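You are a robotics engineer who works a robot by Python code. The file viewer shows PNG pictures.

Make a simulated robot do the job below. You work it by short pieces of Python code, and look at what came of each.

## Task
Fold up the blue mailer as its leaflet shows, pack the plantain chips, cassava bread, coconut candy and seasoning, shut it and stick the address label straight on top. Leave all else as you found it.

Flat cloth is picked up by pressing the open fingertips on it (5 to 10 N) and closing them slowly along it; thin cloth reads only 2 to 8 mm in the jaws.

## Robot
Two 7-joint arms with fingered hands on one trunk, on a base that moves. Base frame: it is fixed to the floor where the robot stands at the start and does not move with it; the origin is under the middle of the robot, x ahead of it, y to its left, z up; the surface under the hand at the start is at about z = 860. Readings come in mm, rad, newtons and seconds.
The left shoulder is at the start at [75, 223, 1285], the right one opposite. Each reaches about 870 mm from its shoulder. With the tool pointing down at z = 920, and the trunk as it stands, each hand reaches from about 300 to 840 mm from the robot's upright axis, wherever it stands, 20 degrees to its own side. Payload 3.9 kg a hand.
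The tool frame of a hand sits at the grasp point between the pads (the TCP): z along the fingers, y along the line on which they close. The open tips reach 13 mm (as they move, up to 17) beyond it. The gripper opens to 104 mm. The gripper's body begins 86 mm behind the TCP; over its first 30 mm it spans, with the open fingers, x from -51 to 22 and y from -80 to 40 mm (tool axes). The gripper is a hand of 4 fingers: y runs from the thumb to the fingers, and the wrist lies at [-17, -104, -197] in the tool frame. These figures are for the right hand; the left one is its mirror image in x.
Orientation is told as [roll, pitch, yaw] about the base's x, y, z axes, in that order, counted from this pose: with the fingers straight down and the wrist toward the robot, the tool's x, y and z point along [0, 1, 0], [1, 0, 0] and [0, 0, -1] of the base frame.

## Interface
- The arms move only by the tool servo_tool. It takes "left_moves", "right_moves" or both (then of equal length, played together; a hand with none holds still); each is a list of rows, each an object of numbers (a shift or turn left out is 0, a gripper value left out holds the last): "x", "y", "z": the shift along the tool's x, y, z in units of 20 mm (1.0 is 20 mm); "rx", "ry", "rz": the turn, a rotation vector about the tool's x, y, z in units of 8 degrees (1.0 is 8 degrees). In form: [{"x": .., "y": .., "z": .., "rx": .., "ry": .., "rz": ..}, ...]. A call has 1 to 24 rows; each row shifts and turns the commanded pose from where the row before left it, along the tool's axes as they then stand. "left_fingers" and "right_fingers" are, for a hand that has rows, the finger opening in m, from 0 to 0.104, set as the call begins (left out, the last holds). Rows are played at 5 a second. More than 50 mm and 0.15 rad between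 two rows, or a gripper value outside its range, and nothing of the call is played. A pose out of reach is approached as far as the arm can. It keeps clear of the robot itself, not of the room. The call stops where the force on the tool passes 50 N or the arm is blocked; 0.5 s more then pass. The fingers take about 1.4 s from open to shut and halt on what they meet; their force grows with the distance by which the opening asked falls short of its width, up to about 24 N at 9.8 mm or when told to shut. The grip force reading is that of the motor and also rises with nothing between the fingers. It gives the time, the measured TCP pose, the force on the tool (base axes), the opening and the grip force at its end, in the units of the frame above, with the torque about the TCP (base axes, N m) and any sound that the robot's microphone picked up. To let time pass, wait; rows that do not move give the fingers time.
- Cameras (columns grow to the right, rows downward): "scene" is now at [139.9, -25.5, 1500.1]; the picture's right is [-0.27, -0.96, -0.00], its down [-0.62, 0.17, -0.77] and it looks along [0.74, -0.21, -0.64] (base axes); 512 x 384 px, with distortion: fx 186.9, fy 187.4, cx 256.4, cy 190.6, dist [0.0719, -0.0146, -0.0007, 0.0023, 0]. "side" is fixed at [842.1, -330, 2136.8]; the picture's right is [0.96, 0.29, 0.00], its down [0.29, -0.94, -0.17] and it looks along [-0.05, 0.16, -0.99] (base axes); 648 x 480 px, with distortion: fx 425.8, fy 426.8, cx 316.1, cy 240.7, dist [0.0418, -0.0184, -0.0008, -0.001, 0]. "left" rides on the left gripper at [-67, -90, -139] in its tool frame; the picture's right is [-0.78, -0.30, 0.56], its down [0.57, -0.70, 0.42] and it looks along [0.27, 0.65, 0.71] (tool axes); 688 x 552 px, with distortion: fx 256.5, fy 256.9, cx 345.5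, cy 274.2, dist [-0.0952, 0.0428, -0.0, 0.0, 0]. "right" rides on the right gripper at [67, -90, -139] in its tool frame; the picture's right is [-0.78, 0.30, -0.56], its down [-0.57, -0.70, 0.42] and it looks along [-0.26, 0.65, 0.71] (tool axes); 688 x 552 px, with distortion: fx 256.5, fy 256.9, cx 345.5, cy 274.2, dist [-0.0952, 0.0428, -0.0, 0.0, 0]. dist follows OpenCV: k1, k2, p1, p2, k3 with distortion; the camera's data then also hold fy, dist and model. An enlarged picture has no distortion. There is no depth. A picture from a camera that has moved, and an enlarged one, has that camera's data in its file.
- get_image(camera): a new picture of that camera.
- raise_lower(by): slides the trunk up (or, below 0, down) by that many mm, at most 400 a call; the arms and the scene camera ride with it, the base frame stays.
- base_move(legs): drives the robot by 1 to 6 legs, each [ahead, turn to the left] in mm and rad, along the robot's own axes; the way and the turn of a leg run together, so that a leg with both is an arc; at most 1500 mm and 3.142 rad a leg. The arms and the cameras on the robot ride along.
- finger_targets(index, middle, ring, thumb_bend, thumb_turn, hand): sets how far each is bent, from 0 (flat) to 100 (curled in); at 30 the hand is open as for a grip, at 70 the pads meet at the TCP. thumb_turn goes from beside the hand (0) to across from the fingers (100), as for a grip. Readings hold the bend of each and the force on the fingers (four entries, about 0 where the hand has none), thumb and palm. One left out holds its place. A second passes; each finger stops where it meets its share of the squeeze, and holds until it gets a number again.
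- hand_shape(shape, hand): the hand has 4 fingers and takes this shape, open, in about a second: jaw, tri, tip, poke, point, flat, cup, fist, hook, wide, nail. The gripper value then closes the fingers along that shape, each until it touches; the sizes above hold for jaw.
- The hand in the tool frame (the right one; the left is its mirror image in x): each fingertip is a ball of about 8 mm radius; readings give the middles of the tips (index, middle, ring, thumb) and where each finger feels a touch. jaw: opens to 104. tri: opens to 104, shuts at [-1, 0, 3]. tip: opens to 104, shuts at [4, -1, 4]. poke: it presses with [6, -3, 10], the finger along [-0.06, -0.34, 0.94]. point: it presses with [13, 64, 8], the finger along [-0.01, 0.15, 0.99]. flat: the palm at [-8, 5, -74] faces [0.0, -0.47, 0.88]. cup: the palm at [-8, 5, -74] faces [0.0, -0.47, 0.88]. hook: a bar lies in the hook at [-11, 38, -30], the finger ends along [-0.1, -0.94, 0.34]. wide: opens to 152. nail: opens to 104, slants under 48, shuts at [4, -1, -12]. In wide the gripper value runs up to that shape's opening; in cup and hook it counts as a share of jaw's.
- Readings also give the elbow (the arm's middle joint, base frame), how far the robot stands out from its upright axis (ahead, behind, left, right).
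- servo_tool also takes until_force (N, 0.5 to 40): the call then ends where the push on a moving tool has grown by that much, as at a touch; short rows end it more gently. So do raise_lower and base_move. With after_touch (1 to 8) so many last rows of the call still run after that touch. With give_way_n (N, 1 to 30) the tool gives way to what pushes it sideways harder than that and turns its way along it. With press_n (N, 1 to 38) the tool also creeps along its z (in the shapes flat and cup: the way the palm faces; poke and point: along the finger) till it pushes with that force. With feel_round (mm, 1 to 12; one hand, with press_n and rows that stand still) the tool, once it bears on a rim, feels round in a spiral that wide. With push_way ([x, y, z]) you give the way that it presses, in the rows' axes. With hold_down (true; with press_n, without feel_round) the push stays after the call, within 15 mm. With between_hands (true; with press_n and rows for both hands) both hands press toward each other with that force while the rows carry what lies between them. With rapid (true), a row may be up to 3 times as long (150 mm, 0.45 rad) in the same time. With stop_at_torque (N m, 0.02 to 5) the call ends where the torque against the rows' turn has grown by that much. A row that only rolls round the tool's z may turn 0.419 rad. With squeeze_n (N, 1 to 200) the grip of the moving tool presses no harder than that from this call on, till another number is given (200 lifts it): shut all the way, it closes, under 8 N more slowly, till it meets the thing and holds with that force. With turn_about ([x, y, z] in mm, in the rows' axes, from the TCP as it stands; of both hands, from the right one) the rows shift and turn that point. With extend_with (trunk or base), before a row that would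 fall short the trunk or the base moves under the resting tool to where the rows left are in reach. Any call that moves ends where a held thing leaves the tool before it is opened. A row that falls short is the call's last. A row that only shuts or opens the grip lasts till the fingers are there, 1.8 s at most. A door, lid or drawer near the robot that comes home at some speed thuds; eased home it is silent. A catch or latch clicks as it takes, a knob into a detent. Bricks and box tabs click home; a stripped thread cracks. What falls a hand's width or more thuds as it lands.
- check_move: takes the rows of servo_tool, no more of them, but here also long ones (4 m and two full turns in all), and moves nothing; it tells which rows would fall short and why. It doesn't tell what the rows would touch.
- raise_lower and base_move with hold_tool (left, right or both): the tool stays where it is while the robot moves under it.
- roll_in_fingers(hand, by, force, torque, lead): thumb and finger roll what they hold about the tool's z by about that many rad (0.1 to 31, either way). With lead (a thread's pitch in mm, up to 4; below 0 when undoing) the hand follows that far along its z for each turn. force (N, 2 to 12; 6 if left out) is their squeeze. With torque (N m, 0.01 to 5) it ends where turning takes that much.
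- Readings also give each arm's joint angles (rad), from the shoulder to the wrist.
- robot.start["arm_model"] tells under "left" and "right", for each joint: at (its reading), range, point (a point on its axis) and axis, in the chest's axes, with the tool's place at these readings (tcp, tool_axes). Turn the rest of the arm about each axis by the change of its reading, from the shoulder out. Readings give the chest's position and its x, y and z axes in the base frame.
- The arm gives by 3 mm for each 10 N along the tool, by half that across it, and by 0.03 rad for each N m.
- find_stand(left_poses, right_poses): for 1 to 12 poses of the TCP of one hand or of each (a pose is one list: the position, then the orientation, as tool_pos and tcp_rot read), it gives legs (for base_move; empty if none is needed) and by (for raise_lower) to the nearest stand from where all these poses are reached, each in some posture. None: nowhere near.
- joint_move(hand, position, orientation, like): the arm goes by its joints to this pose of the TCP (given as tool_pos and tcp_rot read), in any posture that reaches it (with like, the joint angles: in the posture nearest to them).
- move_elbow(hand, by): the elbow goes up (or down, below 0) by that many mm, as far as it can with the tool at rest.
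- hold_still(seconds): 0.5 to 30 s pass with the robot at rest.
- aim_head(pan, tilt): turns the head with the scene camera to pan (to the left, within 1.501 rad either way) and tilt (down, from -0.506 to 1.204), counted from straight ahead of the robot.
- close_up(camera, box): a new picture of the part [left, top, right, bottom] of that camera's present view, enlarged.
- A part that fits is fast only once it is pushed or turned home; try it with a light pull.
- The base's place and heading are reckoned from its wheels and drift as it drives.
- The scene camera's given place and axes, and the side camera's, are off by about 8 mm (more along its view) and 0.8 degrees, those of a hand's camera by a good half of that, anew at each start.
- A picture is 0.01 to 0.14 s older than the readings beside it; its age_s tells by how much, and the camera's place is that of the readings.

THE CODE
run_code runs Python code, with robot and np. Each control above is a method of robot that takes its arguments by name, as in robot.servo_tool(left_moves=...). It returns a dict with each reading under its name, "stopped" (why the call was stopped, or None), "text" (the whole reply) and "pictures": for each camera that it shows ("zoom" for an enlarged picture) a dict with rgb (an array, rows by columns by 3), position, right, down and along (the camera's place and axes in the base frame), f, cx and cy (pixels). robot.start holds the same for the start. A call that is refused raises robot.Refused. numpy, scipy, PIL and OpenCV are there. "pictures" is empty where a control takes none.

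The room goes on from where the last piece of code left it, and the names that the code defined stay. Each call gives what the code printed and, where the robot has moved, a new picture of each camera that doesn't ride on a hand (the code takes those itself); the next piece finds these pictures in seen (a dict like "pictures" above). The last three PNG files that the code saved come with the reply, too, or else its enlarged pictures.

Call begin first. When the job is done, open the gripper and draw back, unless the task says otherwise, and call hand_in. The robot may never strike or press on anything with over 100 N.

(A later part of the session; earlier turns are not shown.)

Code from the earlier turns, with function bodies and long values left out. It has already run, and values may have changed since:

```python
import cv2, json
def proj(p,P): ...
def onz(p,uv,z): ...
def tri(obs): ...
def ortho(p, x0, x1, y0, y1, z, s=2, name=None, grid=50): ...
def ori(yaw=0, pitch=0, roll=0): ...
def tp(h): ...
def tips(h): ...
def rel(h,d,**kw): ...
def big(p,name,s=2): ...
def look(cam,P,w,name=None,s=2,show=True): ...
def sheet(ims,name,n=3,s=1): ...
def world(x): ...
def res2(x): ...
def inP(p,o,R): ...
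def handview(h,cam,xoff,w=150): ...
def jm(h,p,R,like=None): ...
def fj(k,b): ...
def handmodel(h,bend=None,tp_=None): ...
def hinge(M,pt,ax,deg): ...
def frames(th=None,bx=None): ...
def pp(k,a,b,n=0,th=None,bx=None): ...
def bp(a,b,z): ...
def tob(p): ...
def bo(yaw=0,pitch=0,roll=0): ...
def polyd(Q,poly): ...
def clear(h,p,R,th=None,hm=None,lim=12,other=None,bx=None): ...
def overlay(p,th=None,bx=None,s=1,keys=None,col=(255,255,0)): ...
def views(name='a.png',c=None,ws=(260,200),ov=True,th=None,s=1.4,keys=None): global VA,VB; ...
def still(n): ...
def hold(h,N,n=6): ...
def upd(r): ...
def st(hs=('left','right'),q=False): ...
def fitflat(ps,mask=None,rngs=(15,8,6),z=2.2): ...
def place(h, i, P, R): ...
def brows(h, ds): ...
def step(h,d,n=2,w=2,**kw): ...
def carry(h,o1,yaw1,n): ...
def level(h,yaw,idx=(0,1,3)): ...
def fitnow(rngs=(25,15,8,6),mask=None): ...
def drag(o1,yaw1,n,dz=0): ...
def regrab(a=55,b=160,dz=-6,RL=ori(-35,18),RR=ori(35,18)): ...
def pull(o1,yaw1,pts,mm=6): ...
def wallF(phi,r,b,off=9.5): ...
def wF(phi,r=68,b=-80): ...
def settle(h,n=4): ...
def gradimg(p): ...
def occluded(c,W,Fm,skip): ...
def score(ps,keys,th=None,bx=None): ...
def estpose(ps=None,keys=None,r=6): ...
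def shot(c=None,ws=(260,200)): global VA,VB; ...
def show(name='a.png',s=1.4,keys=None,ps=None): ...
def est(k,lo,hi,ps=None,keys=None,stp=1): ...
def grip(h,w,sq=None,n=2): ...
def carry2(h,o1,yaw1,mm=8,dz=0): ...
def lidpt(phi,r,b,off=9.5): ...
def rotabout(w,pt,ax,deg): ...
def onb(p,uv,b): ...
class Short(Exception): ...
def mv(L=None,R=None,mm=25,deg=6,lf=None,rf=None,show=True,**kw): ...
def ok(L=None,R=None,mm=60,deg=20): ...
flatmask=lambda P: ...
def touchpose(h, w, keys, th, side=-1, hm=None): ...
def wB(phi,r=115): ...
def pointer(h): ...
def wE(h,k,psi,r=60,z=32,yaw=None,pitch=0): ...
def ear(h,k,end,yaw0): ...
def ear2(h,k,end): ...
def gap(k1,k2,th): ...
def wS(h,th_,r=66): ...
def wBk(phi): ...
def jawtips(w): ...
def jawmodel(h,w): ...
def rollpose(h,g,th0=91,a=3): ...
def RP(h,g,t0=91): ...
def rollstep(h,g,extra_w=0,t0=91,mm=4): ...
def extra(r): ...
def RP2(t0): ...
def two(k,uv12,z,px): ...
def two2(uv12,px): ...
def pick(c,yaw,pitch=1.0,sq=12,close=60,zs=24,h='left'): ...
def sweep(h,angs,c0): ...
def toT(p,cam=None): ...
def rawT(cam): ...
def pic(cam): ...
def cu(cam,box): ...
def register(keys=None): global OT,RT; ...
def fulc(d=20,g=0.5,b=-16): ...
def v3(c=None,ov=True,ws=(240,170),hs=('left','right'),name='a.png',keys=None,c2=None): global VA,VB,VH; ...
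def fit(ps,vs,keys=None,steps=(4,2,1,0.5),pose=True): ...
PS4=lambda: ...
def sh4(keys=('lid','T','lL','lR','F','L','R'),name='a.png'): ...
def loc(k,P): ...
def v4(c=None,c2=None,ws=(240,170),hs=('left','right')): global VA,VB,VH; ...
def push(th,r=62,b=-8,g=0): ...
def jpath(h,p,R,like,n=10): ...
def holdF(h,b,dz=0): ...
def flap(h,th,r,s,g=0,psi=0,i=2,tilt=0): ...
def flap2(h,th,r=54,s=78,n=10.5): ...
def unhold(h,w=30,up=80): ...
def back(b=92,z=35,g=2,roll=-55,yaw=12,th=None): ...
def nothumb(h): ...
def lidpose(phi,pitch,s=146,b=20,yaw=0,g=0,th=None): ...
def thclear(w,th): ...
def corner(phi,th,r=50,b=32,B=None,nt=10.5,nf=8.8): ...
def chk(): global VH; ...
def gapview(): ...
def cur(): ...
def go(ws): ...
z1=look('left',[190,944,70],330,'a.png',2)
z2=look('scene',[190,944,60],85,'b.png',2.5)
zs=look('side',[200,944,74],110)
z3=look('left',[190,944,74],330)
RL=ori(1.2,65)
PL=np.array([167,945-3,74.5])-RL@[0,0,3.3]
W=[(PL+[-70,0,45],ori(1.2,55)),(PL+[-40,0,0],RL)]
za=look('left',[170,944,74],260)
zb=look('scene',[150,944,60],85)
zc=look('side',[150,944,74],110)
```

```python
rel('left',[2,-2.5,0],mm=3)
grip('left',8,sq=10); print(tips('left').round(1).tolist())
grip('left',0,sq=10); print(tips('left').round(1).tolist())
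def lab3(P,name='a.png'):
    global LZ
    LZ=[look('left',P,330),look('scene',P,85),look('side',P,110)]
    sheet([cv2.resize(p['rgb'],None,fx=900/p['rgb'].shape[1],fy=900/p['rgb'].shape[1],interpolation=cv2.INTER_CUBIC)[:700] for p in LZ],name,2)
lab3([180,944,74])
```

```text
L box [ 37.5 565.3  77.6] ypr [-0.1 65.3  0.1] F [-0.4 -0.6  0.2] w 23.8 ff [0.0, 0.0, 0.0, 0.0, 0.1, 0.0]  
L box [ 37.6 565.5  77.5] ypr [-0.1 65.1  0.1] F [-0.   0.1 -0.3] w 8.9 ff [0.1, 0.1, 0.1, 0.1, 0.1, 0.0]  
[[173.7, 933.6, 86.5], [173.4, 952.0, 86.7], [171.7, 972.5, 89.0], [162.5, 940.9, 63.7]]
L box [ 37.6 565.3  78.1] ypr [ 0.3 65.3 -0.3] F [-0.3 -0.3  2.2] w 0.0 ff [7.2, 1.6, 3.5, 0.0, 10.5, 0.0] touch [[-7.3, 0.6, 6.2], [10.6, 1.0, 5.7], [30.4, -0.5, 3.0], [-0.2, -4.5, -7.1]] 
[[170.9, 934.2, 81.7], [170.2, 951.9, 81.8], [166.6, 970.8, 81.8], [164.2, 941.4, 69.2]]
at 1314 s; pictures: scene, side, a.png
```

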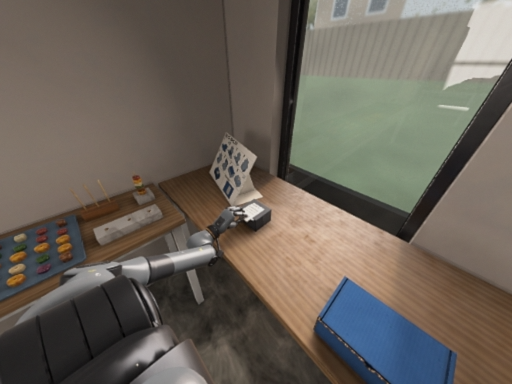

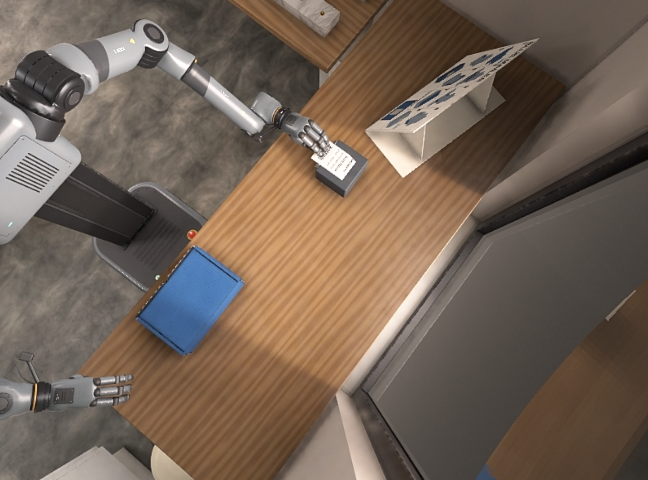

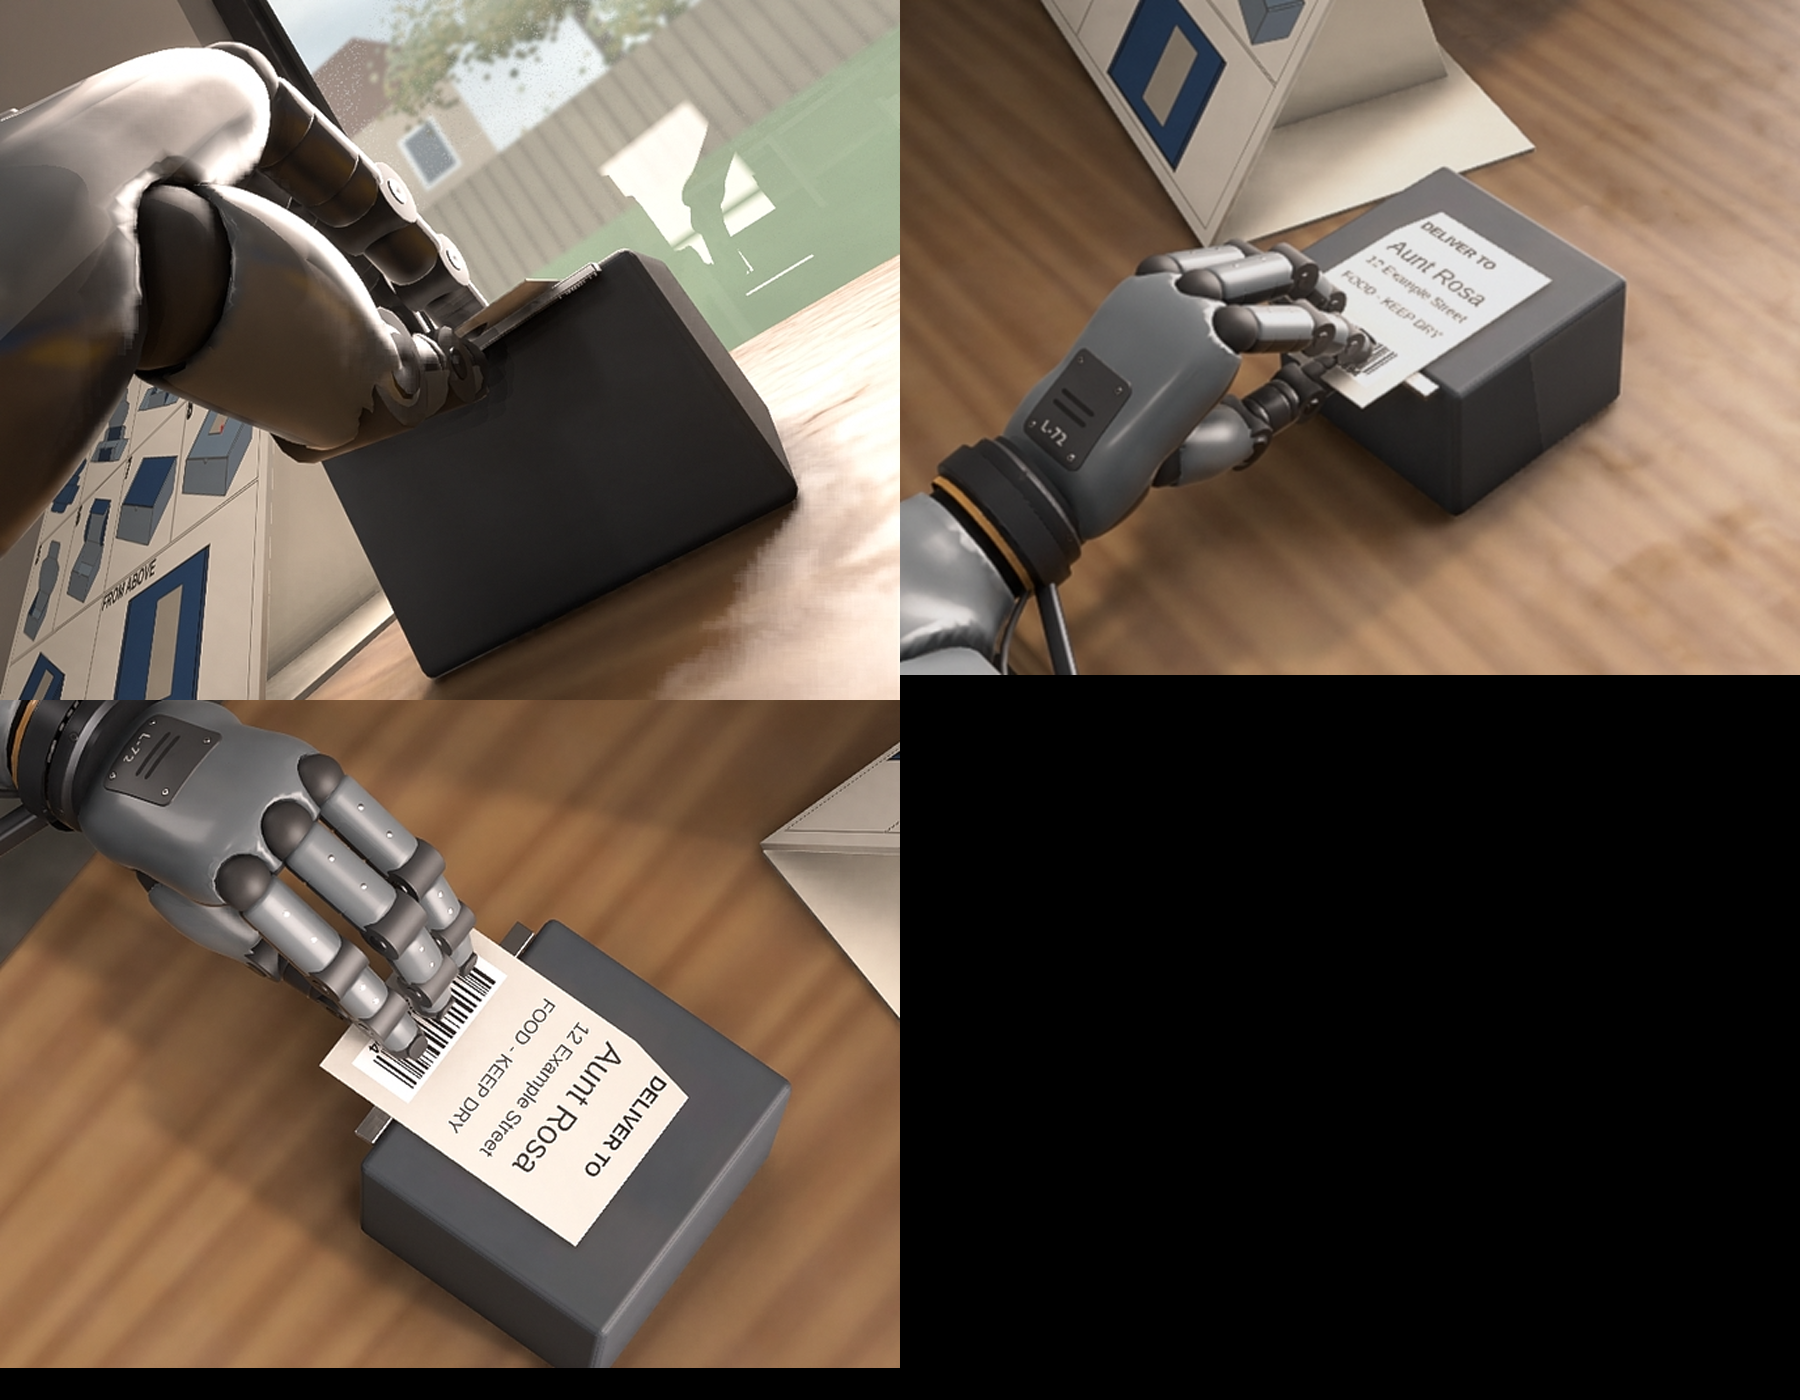

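```python
import inspect
st()
```

```text
L box [ 37.6 565.3  78.1] ypr [ 0.3 65.3 -0.3] F [-0.3 -0.3  2.2] w 0.0 ff [7.2, 1.6, 3.5, 0.0, 10.5, 0.0] touch [[-7.3, 0.6, 6.2], [10.6, 1.0, 5.7], [30.4, -0.5, 3.0], [-0.2, -4.5, -7.1]] 
R box [  -9.4 -261.   149. ] ypr [35.1 17.7  0.1] F [ 0.1 -0.4  0.3] w 110.8 ff [0.1, 0.1, 0.0, 0.0, 0.1, 0.1]
at 1314 s; pictures: none, as the robot has not moved
```

```python
lab3([210,945,75])
print(tp('left')[0], tips('left'))
```

```text
[165.2 941.   78.1] [[170.9 934.2  81.7]
 [170.2 951.9  81.8]
 [166.6 970.8  81.8]
 [164.2 941.4  69.2]]
at 1314 s; pictures: a.png
```

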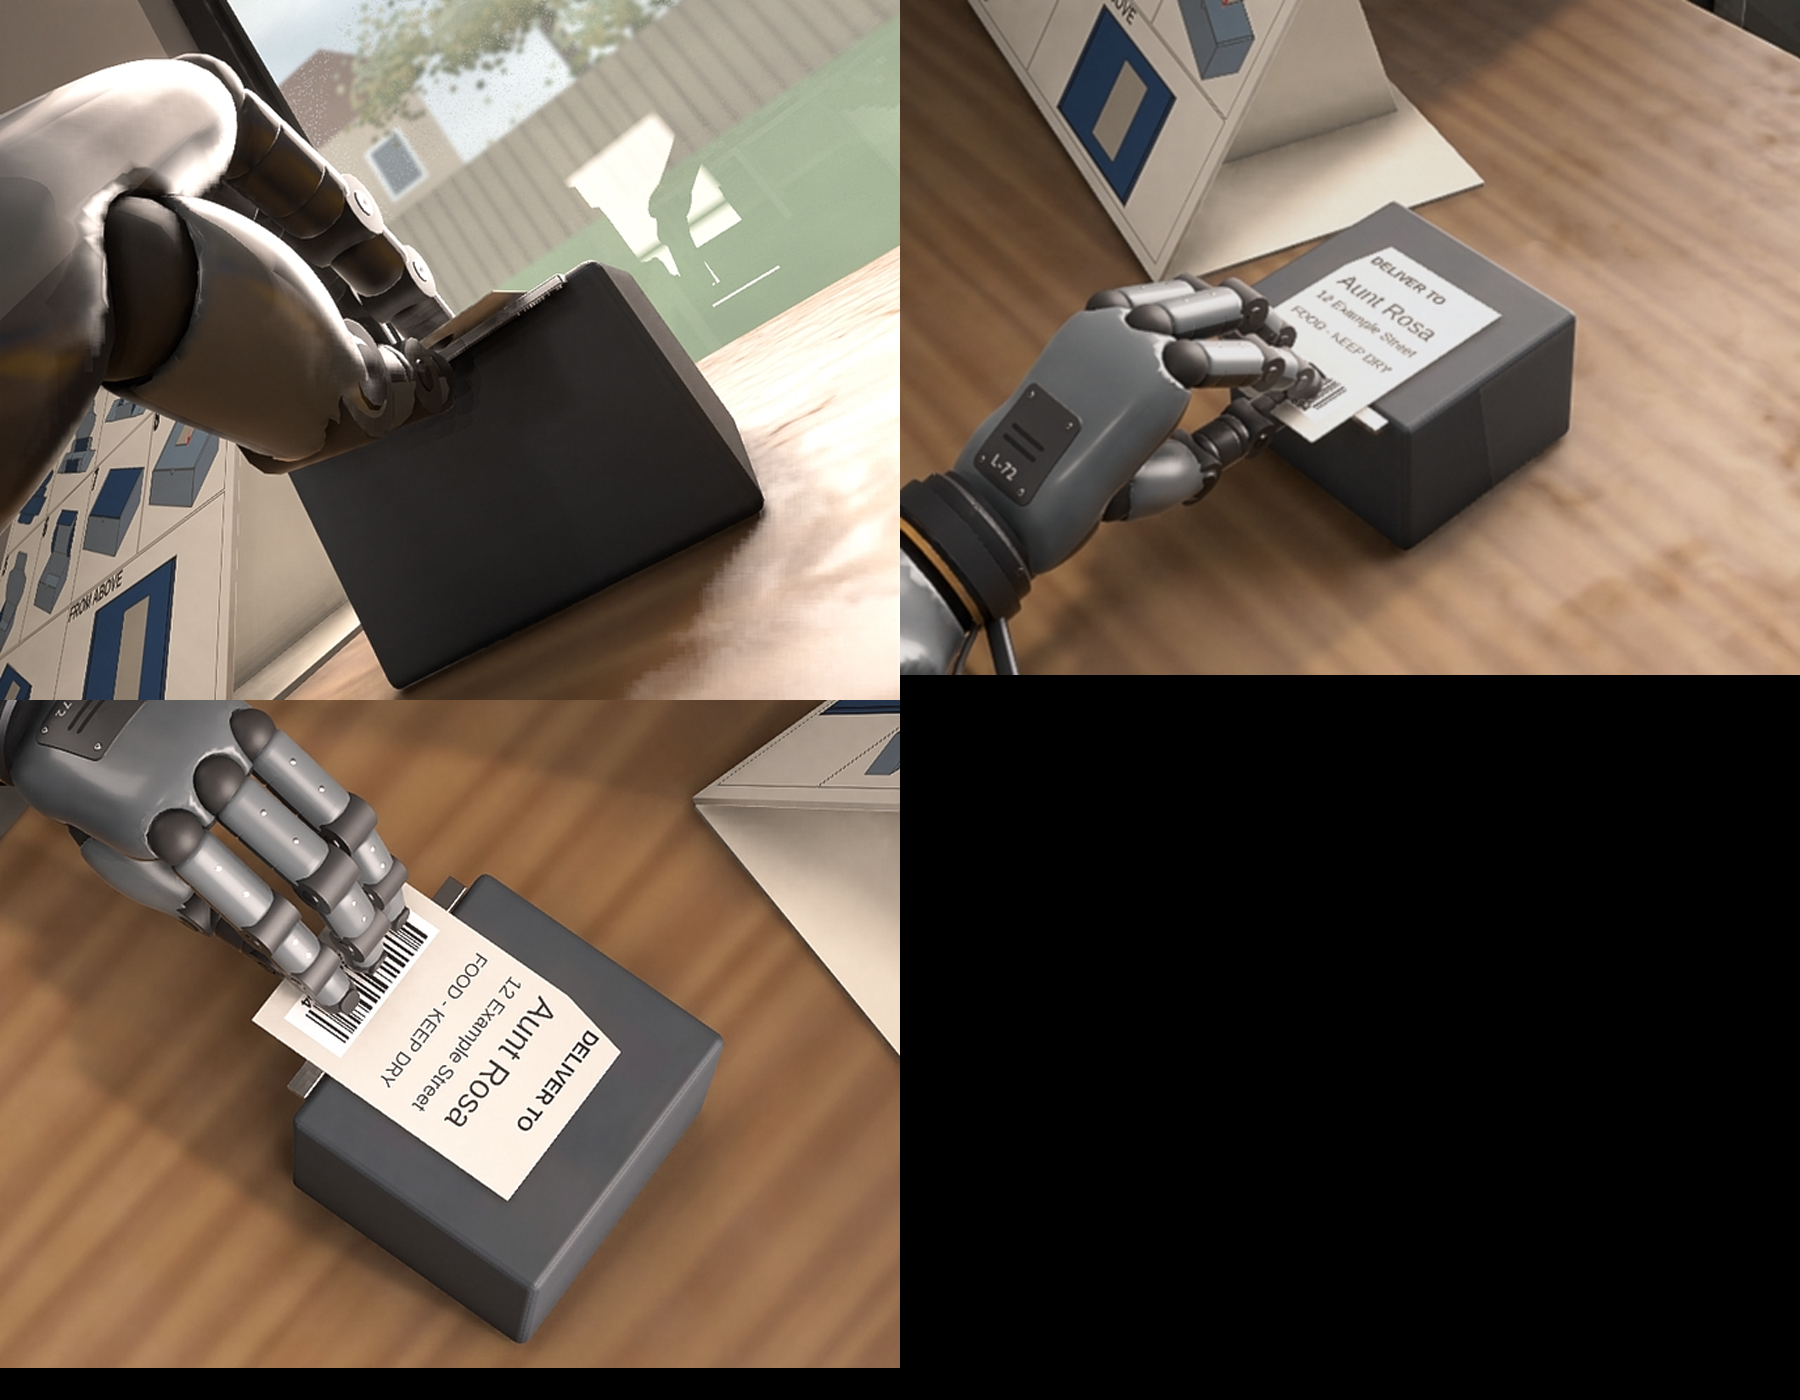

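```python
for i in range(3):
    r=step('left',[-3,0,1.5],n=2,w=2)
    st(['left'])
lab3([210,945,75])
```

```text
L box [ 36.  565.   80.1] ypr [ 0.3 65.3 -0.3] F [ 0.4 -0.3  1.6] w 0.0 ff [6.9, 1.3, 3.2, 0.1, 10.1, 0.1] touch [[-7.6, 0.7, 6.5], [10.3, 0.3, 5.8], [30.5, -1.1, 3.2], [0.3, -4.7, -7.1]] 
L box [ 31.6 565.   80.3] ypr [ 0.3 65.3 -0.3] F [-0.8 -0.9  1.4] w 0.0 ff [6.8, 1.1, 3.0, 0.0, 9.8, 0.0] touch [[-7.4, -0.1, 5.5], [10.7, -0.3, 5.7], [30.2, -2.7, 2.8], [0.0, -5.4, -6.7]] 
L box [ 29.7 565.6  83.1] ypr [ 0.4 65.1 -0.4] F [0.8 0.5 0.9] w 0.0 ff [6.5, 1.0, 2.8, 0.1, 9.4, 0.0] touch [[-6.2, 1.2, 5.6], [12.1, 0.6, 6.4], [29.9, -2.2, 2.1], [-0.2, -4.7, -6.0]]
at 1317 s; pictures: scene, side, a.png
```

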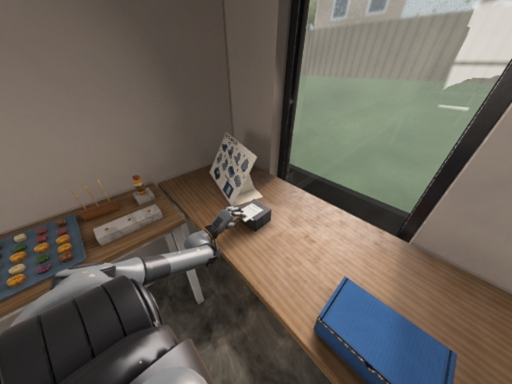

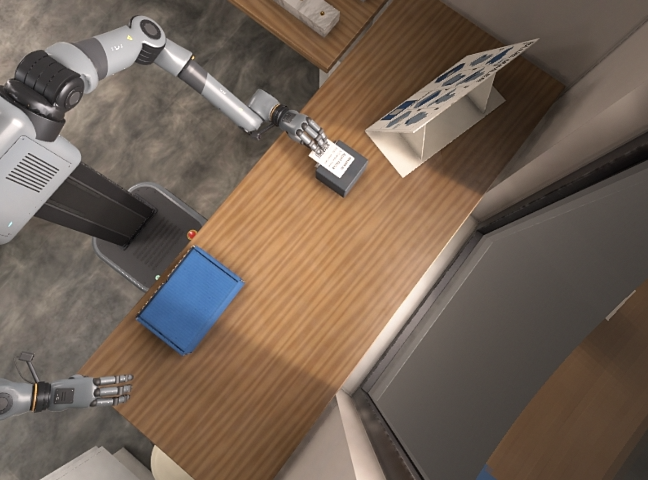

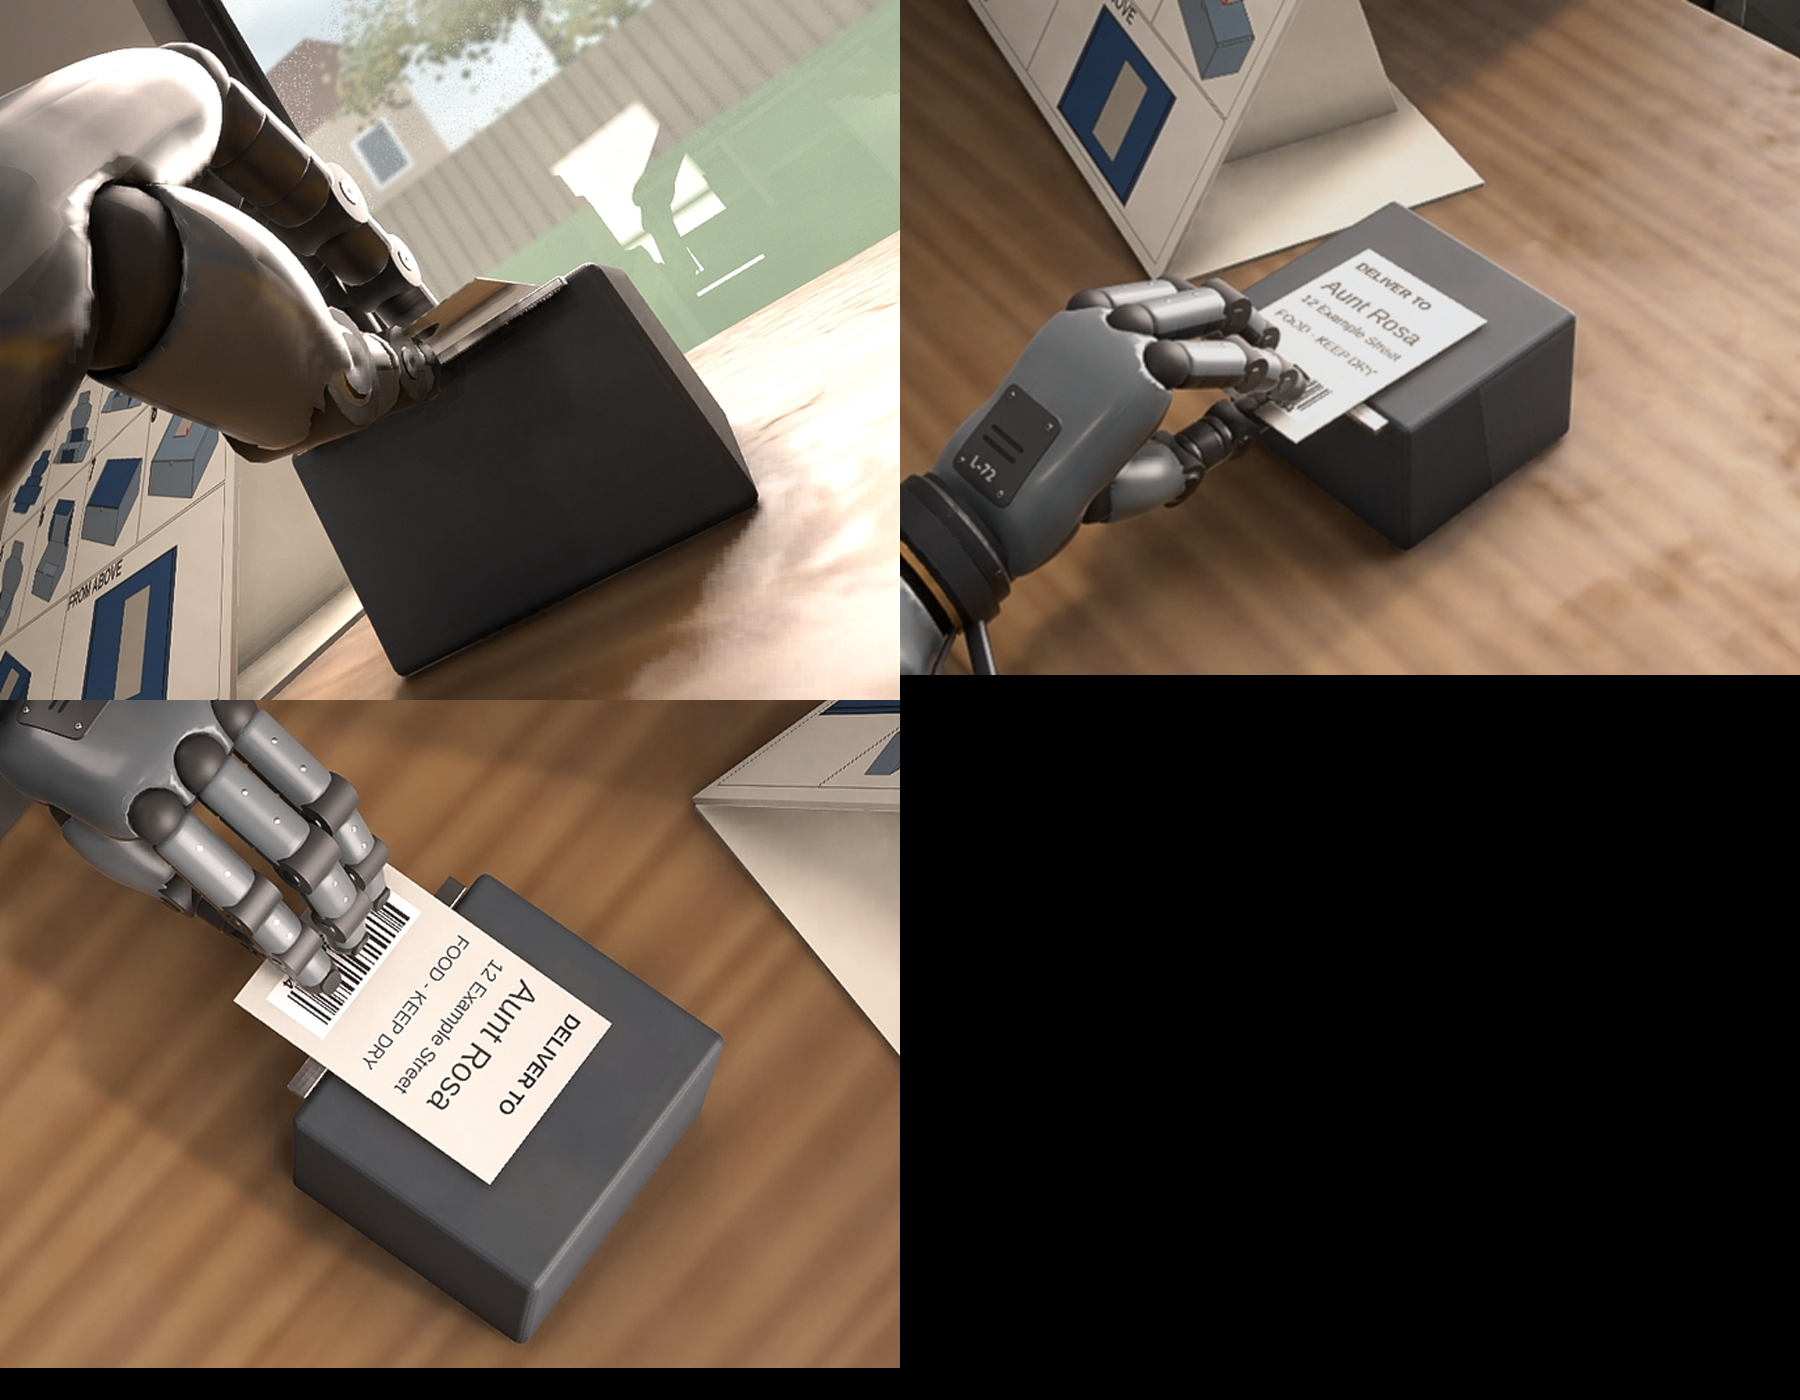

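```python
for i in range(3):
    r=step('left',[-8,0,5],n=3,w=2)
    st(['left'])
lab3([190,945,85])
```

```text
L box [ 22.2 564.3  87.9] ypr [ 0.4 65.  -0.4] F [ 0.2 -0.2  1.2] w 0.0 ff [6.0, 0.4, 2.5, 0.0, 8.5, 0.0] touch [[-7.3, 0.4, 6.0], [11.1, -0.1, 5.3], [28.8, -2.1, 1.6], [0.0, -3.5, -3.0]] 
L box [ 14.1 565.1  89.9] ypr [ 0.4 65.  -0.4] F [-0.4  0.2  1.3] w 0.0 ff [5.8, 0.3, 2.2, 0.0, 8.0, 0.0] touch [[-6.9, 0.0, 6.3], [11.6, -0.2, 5.7], [29.0, -3.6, 1.3], [-0.4, -1.9, -1.6]] 
L box [  5.8 564.9  96.5] ypr [ 0.5 65.  -0.6] F [ 0.9 -0.7 -0.2] w 0.0 ff [5.5, 0.7, 1.8, 0.0, 7.7, 0.1] touch [[-8.1, 0.3, 6.7], [11.3, -1.2, 5.2], [29.4, -3.4, 0.8], [-0.6, -1.5, 0.7]]
at 1321 s; pictures: scene, side, a.png
```

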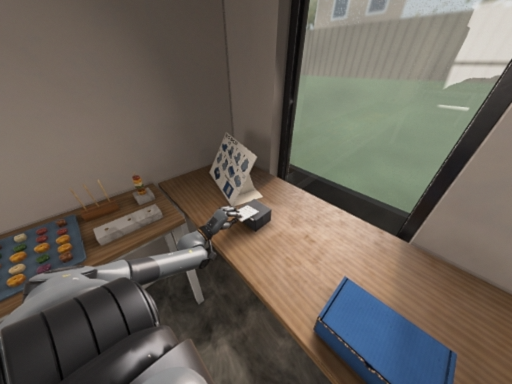

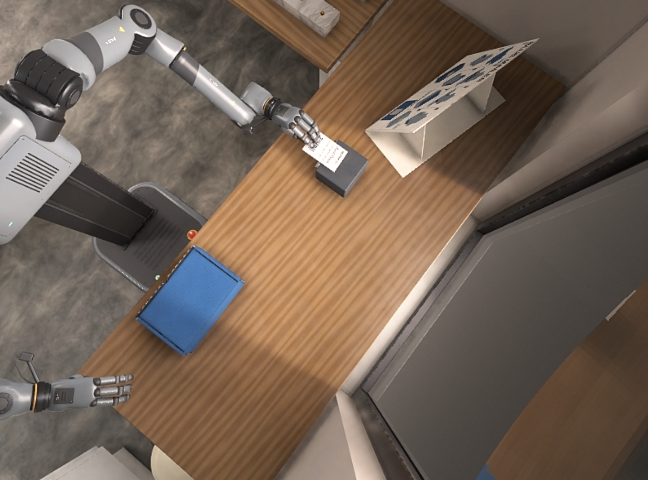

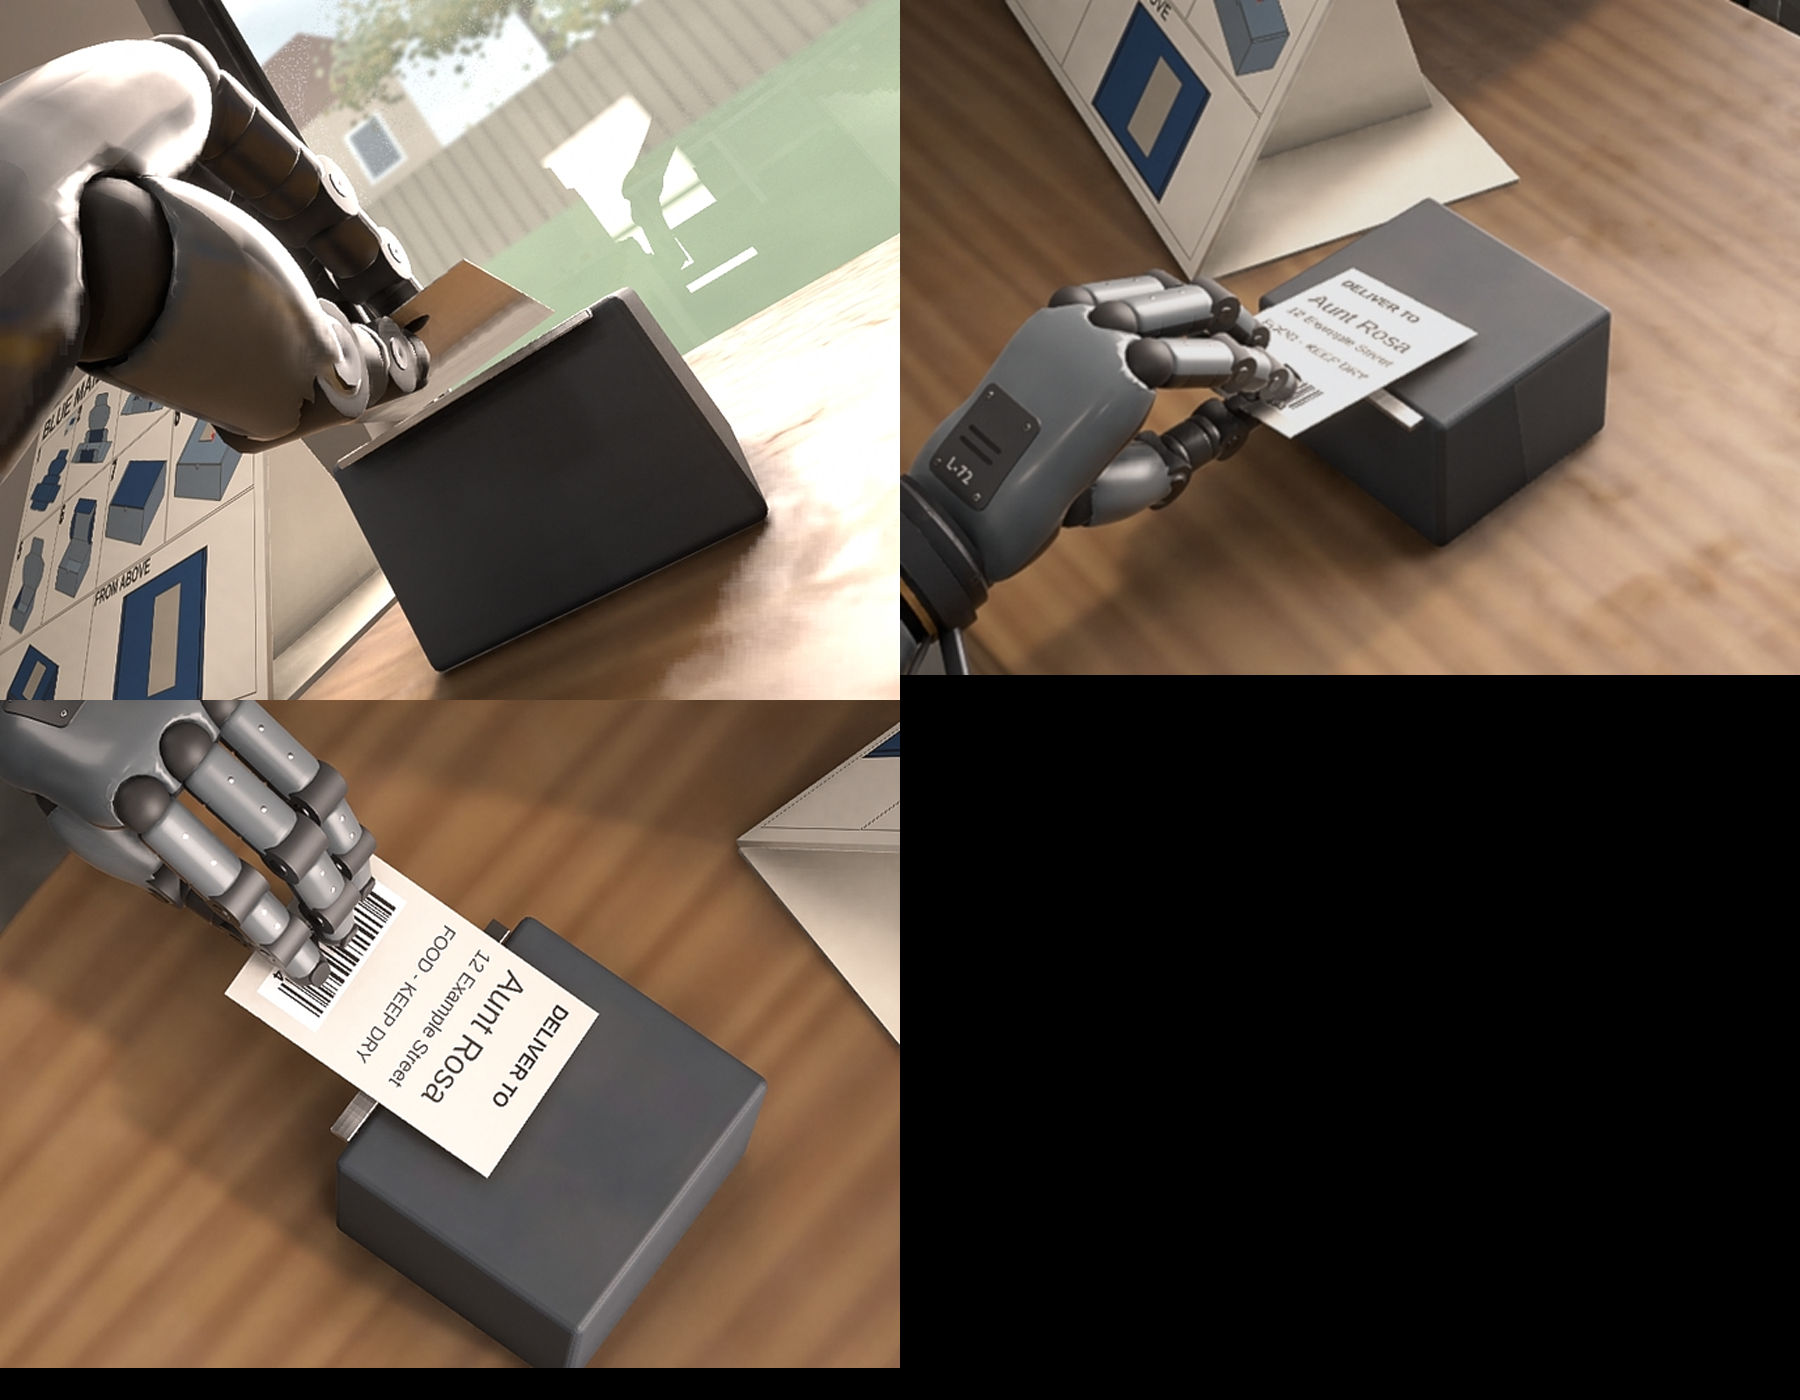

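```python
for i in range(3):
    r=step('left',[-3,0,14],n=4,w=2)
    st(['left'])
lab3([175,945,120])
```

```text
L box [  3.7 564.5 110.8] ypr [ 0.5 64.9 -0.6] F [0.6 0.9 0.3] w 0.0 ff [5.6, 1.0, 1.4, 0.0, 8.2, 0.0] touch [[-7.8, 0.2, 5.1], [10.5, -1.1, 4.5], [29.5, -2.8, 0.0], [0.3, -0.8, 2.6]] 
L box [ -1.7 565.6 124.7] ypr [ 0.7 64.9 -0.6] F [ 0.4 -0.4 -0.6] w 0.0 ff [5.7, 0.8, 1.3, 0.1, 7.9, 0.0] touch [[-7.4, -0.7, 3.4], [10.9, -0.8, 1.7], [29.0, -3.2, -0.7], [-0.5, -1.1, 1.6]] 
L box [ -4.8 564.2 139.2] ypr [ 0.5 64.9 -0.5] F [-0.3 -0.3  0.1] w 0.0 ff [5.7, 0.9, 1.4, 0.0, 7.9, 0.1] touch [[-7.8, -0.8, 3.7], [11.3, -0.2, 2.2], [29.5, -2.6, -1.7], [0.5, -1.4, 2.4]]
at 1325 s; pictures: scene, side, a.png
```

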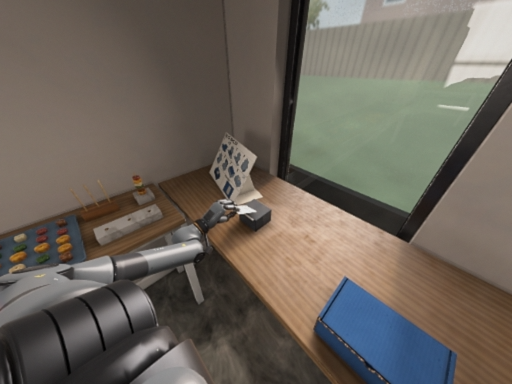

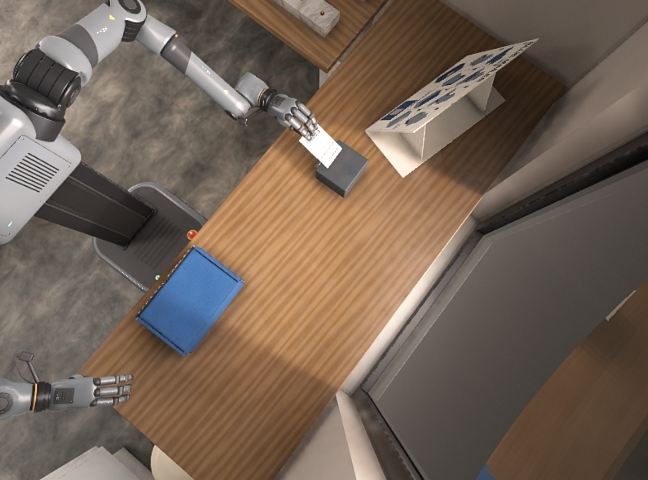

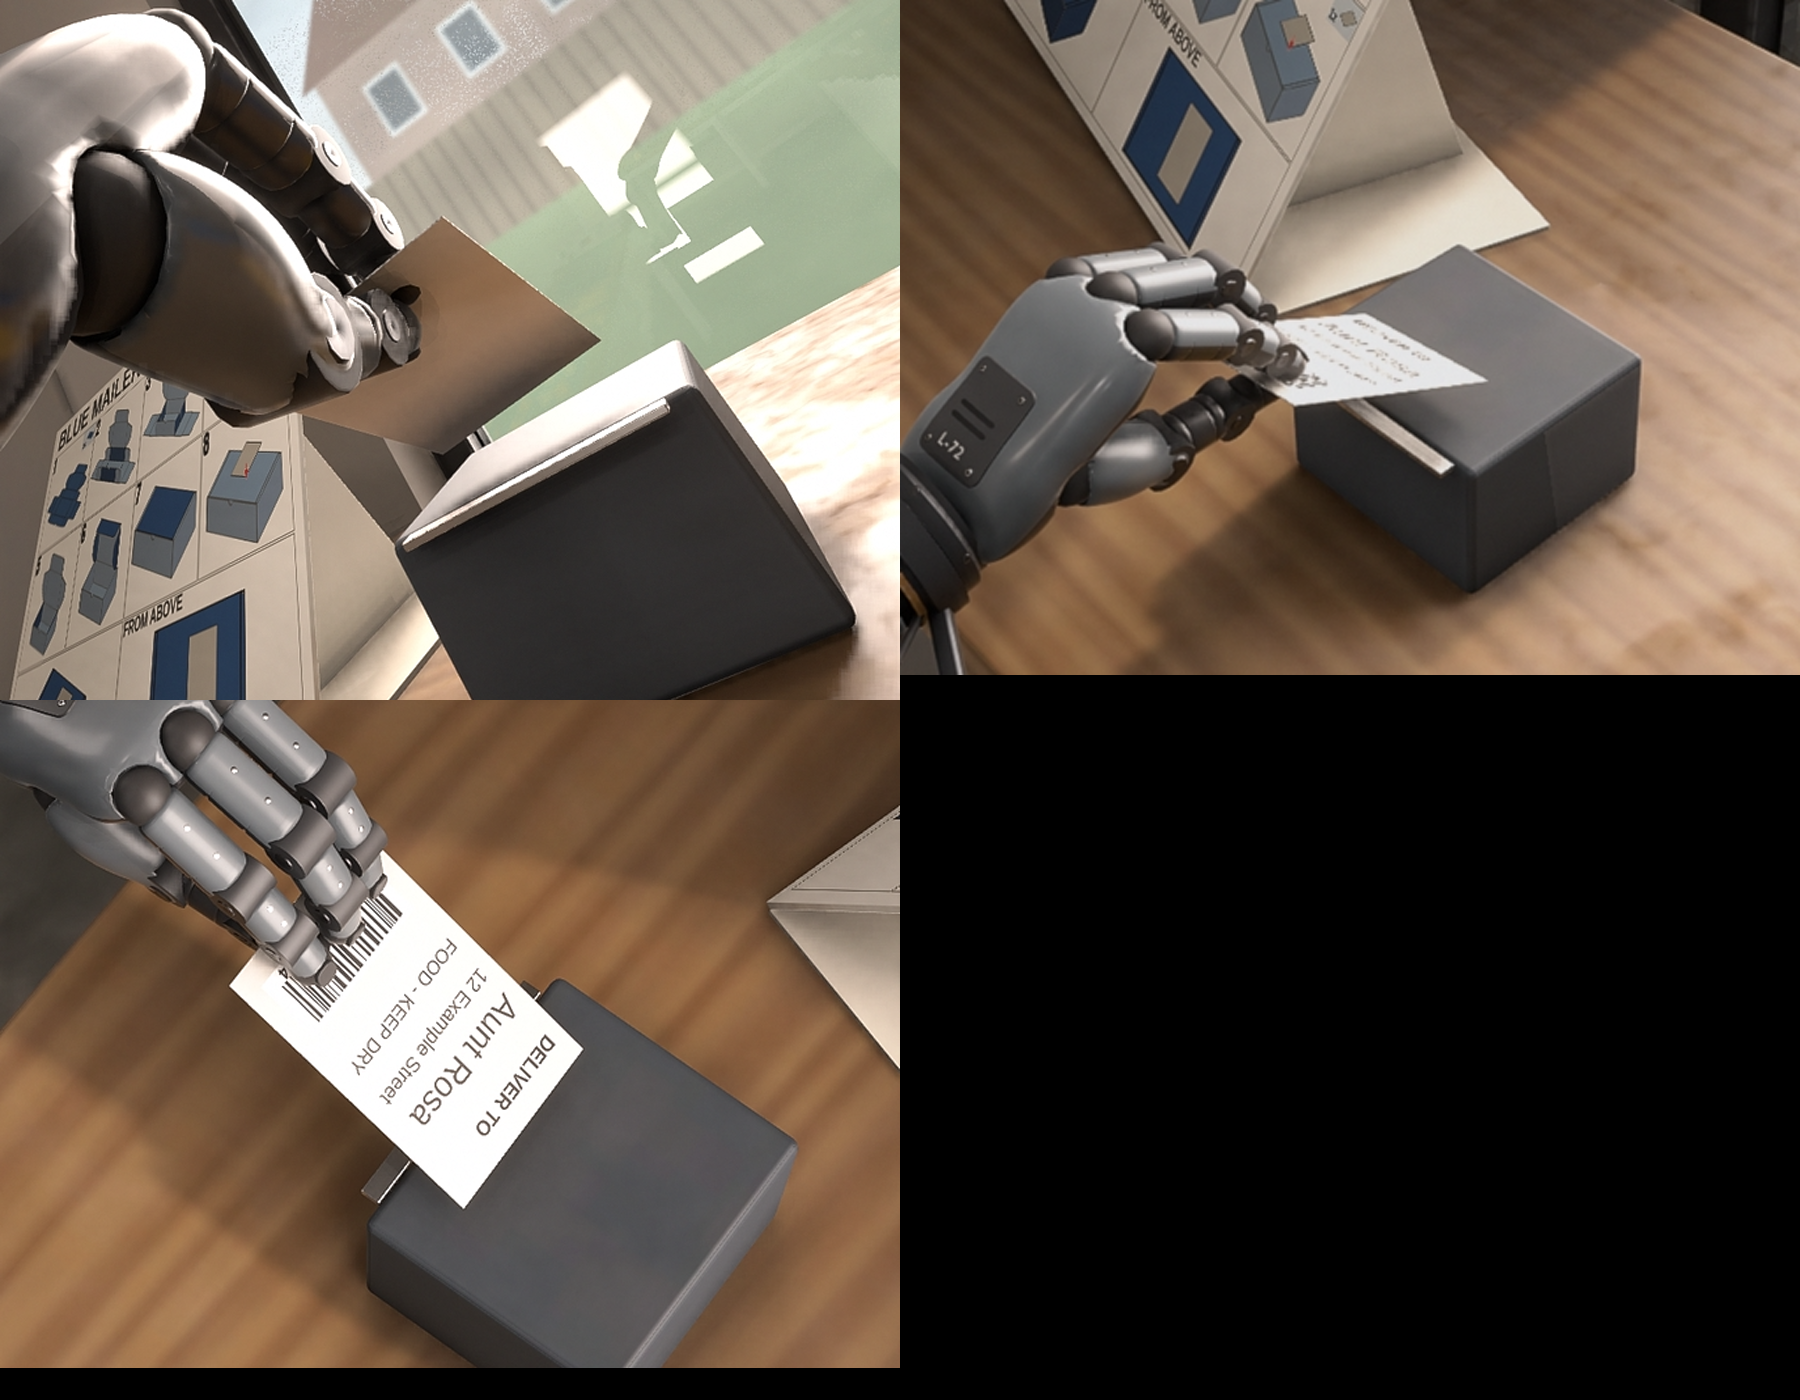

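```python
def lzuv(i,xy):
    off=[(0,0),(900,0),(0,700)][i]; s=900/LZ[i]['rgb'].shape[1]
    return (np.array(xy,float)-off+.5)/s-.5
C={'NR':[(443,217),(1297,406),(229,986)],'FR':[(601,340),(1488,380),(464,1208)],'FL':[(441,454),(1372,313),(583,1049)]}
X={}
for k,v in C.items():
    X[k],e=tri([(LZ[i],lzuv(i,v[i])) for i in range(3)]); print(k,X[k],e)
p,R=tp('left')
for k in X: print(k,(X[k]-p)@R)
print(np.linalg.norm(X['NR']-X['FR']),np.linalg.norm(X['FL']-X['FR']))
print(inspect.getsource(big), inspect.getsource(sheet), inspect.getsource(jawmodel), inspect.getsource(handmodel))
```

```text
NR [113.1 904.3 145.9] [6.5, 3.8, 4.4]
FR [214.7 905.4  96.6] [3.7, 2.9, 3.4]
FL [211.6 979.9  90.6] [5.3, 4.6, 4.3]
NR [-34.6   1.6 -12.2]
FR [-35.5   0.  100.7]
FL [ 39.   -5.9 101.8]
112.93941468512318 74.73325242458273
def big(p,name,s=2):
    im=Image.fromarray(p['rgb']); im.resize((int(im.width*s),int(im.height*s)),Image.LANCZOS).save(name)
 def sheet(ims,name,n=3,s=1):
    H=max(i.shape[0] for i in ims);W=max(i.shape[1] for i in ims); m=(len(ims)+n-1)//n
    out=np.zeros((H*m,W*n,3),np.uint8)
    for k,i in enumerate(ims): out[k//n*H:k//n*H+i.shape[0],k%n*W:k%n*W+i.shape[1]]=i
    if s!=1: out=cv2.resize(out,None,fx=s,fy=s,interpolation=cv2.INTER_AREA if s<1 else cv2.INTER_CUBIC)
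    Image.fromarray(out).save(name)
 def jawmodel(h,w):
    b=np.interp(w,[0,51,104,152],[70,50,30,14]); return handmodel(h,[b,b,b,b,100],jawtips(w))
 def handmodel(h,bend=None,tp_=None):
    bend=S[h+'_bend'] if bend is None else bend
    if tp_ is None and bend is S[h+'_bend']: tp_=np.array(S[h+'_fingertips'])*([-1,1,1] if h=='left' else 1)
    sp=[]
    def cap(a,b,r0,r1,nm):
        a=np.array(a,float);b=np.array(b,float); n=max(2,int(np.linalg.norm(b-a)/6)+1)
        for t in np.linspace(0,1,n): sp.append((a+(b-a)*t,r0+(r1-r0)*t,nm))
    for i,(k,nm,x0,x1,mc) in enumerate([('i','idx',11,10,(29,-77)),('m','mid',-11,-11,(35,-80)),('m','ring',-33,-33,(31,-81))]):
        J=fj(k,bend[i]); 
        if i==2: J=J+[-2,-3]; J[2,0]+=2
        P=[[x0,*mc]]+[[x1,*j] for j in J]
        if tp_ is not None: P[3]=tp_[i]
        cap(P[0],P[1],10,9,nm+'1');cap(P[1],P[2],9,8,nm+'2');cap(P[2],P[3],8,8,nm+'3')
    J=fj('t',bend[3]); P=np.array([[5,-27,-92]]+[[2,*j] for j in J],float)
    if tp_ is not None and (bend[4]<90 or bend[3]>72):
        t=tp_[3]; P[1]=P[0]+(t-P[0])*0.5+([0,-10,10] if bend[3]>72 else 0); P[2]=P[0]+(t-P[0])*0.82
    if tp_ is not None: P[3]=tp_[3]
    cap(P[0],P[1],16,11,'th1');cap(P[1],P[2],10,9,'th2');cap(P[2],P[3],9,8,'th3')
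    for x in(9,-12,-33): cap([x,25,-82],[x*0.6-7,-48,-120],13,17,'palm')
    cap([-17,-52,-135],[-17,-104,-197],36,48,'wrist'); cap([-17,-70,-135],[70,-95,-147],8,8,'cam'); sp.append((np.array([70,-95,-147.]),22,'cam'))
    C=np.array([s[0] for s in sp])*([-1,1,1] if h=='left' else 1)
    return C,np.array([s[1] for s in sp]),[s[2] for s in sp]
at 1325 s; pictures: none, as the robot has not moved
```

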